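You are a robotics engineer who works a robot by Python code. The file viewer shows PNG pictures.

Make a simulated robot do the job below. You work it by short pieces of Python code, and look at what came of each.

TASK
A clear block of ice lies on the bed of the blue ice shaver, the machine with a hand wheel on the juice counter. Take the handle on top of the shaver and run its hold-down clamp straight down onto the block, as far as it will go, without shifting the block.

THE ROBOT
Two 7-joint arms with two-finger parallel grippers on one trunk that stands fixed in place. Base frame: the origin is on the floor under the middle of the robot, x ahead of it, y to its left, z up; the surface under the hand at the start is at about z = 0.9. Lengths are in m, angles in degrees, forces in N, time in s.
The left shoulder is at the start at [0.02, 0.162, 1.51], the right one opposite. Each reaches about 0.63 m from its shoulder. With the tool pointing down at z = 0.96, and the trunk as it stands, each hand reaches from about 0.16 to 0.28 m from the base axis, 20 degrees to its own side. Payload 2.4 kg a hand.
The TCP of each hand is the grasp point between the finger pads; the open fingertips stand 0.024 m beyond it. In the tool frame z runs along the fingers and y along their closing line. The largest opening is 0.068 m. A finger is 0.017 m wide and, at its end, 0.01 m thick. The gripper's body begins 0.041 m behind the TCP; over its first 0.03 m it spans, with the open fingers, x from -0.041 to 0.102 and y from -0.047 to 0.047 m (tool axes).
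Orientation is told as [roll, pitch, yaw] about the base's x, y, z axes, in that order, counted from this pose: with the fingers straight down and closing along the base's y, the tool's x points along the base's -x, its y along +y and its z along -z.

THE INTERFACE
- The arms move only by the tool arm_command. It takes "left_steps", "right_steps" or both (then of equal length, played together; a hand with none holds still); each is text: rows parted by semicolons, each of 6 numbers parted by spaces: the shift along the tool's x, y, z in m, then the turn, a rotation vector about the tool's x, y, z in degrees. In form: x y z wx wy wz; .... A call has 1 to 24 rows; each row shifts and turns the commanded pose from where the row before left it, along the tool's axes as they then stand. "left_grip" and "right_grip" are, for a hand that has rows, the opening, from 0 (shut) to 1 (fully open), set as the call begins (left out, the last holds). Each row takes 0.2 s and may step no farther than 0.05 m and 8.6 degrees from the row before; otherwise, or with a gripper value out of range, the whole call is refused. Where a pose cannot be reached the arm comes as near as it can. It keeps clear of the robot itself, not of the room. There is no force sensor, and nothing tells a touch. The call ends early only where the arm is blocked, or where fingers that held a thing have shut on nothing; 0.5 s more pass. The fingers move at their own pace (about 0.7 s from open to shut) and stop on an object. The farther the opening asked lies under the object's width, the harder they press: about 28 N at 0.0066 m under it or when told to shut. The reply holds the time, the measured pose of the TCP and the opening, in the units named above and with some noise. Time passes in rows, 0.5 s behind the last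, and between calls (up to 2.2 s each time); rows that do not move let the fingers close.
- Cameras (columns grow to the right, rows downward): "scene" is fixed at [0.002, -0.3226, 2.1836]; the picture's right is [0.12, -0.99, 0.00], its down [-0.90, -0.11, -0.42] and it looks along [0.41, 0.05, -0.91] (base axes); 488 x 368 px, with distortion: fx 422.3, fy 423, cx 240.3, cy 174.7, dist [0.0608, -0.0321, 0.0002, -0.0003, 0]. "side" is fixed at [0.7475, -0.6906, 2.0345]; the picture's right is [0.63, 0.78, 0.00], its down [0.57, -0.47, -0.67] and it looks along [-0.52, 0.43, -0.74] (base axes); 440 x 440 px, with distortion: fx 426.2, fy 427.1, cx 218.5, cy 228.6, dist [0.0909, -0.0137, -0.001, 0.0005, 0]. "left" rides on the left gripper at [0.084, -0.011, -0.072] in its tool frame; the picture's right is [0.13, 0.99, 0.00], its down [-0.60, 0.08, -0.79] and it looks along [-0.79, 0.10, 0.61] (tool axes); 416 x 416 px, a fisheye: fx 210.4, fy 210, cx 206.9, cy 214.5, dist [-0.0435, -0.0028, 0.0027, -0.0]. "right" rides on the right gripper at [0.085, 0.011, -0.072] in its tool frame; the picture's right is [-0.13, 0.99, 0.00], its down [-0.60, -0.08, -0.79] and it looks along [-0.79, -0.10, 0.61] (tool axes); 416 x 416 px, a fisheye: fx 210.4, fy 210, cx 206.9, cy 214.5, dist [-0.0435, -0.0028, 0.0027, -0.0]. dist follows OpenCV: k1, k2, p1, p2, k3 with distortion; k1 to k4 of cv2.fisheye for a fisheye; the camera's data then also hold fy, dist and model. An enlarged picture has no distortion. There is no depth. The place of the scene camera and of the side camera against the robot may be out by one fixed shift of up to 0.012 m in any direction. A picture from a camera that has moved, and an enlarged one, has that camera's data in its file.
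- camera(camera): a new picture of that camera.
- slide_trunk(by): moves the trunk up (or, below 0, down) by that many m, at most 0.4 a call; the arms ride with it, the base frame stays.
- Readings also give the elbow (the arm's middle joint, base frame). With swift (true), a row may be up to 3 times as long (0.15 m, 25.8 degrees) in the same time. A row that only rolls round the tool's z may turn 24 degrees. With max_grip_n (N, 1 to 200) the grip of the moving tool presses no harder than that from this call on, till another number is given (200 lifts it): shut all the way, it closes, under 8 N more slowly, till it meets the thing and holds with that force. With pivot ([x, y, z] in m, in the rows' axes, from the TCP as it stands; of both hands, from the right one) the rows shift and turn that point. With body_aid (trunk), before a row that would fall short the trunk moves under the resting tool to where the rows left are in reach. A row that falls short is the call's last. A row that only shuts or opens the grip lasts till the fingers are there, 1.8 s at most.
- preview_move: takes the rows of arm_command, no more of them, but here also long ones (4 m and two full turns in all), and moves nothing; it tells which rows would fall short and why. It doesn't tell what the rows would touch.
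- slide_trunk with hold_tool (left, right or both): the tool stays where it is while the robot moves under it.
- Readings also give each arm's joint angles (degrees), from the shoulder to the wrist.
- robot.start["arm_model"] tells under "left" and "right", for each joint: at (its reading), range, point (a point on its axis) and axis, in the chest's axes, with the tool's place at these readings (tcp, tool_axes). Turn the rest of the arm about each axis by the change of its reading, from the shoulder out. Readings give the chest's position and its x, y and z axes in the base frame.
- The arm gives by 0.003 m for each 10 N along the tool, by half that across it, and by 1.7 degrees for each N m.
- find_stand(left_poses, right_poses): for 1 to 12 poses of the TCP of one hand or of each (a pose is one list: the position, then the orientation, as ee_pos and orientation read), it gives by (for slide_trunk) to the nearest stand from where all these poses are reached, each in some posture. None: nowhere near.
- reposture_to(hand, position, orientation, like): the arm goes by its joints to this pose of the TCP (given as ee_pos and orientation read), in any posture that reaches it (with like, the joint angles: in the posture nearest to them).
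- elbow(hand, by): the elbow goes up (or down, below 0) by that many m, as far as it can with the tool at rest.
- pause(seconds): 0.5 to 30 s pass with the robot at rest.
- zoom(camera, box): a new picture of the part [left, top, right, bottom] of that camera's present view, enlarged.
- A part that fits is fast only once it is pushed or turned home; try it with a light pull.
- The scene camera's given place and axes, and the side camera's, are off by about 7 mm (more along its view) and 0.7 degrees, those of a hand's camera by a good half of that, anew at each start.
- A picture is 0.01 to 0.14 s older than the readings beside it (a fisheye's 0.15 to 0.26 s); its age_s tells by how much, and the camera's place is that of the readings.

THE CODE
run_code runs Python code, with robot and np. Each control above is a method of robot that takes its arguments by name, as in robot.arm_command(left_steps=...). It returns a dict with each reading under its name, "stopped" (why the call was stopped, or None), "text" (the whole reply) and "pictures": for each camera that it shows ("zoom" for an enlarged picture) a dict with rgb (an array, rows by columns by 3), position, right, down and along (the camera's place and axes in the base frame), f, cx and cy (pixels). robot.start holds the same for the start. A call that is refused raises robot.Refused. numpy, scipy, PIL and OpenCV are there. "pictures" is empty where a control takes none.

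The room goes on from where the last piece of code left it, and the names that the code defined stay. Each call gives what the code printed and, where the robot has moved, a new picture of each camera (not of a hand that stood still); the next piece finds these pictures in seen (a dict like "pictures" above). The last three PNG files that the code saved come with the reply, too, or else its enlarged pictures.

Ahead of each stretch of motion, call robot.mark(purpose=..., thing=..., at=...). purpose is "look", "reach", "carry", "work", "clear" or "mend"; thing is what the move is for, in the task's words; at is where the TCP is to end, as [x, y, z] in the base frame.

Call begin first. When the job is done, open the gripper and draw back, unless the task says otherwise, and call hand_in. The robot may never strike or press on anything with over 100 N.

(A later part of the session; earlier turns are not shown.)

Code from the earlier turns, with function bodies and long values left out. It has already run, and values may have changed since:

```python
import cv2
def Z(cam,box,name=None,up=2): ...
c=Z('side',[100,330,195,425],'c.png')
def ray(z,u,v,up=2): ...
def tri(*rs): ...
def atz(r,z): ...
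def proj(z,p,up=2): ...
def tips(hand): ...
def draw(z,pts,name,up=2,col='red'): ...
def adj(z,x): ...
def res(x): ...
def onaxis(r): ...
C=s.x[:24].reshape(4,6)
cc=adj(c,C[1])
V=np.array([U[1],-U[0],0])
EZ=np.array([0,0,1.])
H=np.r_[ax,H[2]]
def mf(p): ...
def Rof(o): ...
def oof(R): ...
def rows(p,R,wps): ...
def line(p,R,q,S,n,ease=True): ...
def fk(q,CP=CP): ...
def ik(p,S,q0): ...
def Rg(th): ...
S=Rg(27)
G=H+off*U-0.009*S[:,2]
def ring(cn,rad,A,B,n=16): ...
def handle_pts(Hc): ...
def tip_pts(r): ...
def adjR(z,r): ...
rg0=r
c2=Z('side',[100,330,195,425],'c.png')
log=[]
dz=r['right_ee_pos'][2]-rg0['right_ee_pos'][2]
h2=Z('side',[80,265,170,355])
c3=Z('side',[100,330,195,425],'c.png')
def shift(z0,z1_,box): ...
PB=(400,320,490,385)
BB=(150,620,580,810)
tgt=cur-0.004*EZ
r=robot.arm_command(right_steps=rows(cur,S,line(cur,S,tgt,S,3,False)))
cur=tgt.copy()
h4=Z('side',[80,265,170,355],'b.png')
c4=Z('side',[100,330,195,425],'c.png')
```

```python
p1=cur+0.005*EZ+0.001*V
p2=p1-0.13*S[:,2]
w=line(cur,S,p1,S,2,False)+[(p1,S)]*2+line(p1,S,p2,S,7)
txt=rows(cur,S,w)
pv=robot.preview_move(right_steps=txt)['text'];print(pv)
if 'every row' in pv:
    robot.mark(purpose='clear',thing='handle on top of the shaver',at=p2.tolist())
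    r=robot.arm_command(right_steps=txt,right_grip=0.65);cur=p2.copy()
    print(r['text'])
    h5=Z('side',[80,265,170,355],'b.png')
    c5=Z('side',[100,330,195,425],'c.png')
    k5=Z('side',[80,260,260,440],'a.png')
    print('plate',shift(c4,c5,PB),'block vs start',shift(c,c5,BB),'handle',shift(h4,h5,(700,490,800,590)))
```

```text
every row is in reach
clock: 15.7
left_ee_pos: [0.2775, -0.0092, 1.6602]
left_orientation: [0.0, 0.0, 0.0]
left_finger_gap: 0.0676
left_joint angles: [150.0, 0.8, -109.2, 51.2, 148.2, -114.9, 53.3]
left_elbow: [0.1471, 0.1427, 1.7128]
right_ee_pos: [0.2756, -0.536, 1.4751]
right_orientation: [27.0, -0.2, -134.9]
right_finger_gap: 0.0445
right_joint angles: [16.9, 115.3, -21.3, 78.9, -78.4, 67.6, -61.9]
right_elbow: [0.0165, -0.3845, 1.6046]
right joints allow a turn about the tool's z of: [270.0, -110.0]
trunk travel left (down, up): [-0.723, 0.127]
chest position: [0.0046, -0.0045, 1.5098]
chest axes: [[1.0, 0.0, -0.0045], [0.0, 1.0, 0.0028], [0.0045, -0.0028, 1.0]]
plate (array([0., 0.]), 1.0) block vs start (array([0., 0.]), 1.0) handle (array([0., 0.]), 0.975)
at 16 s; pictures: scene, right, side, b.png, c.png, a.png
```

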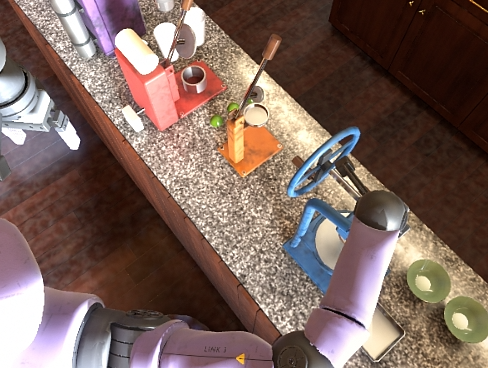

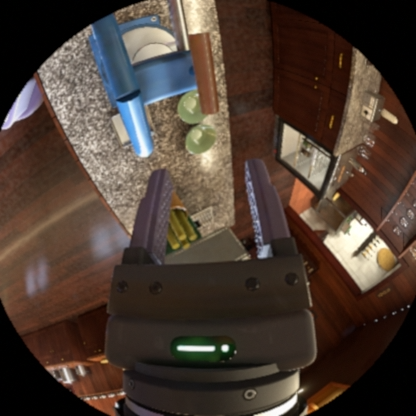

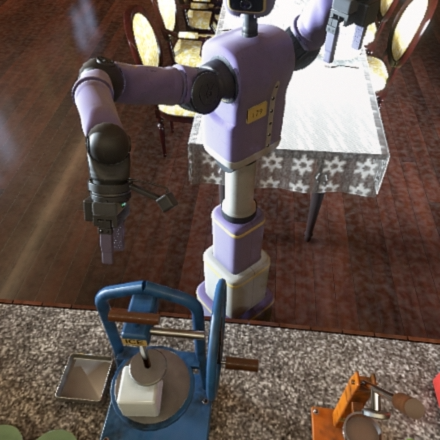

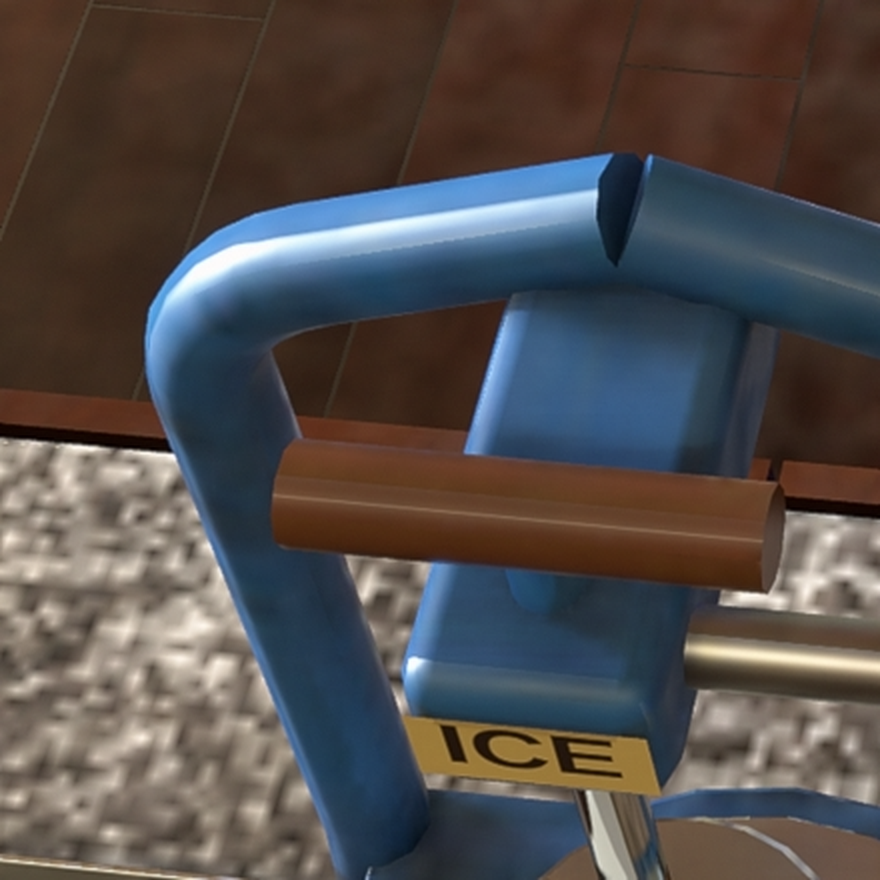

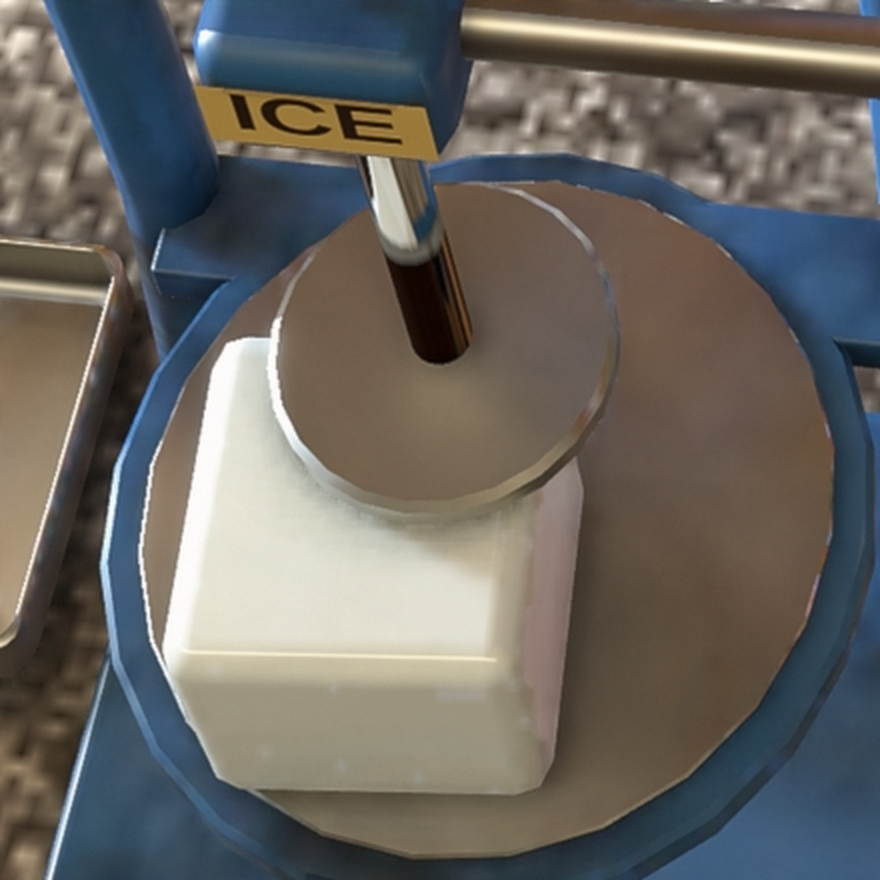

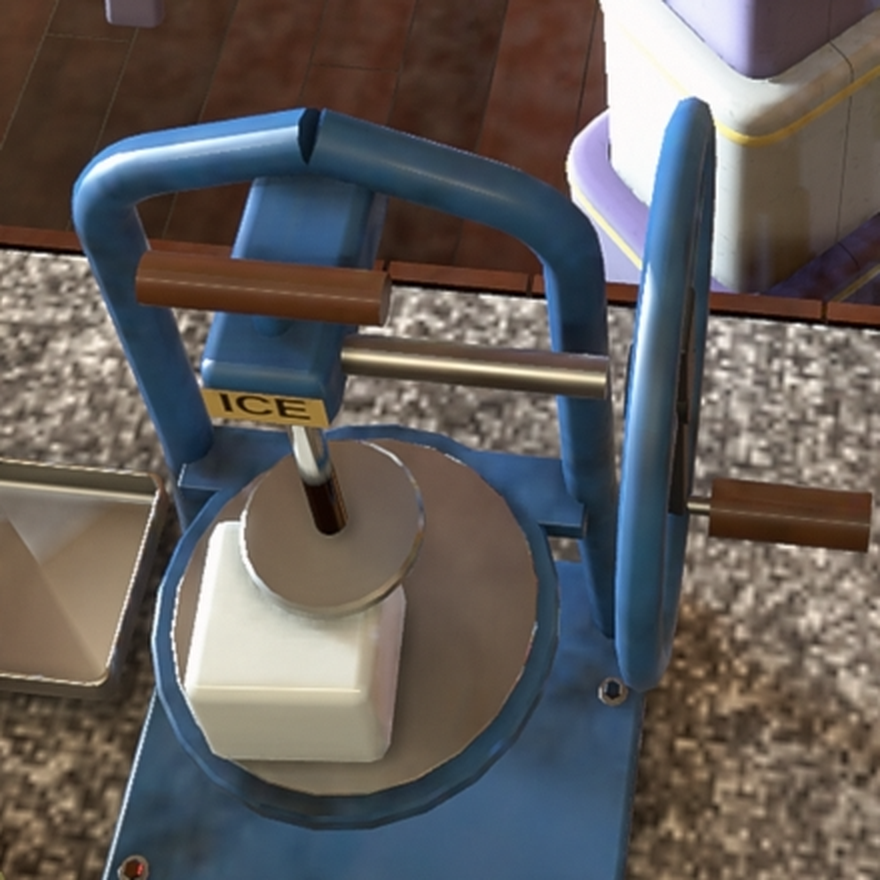

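Request:
hand_in()

```text
Handed in.
```

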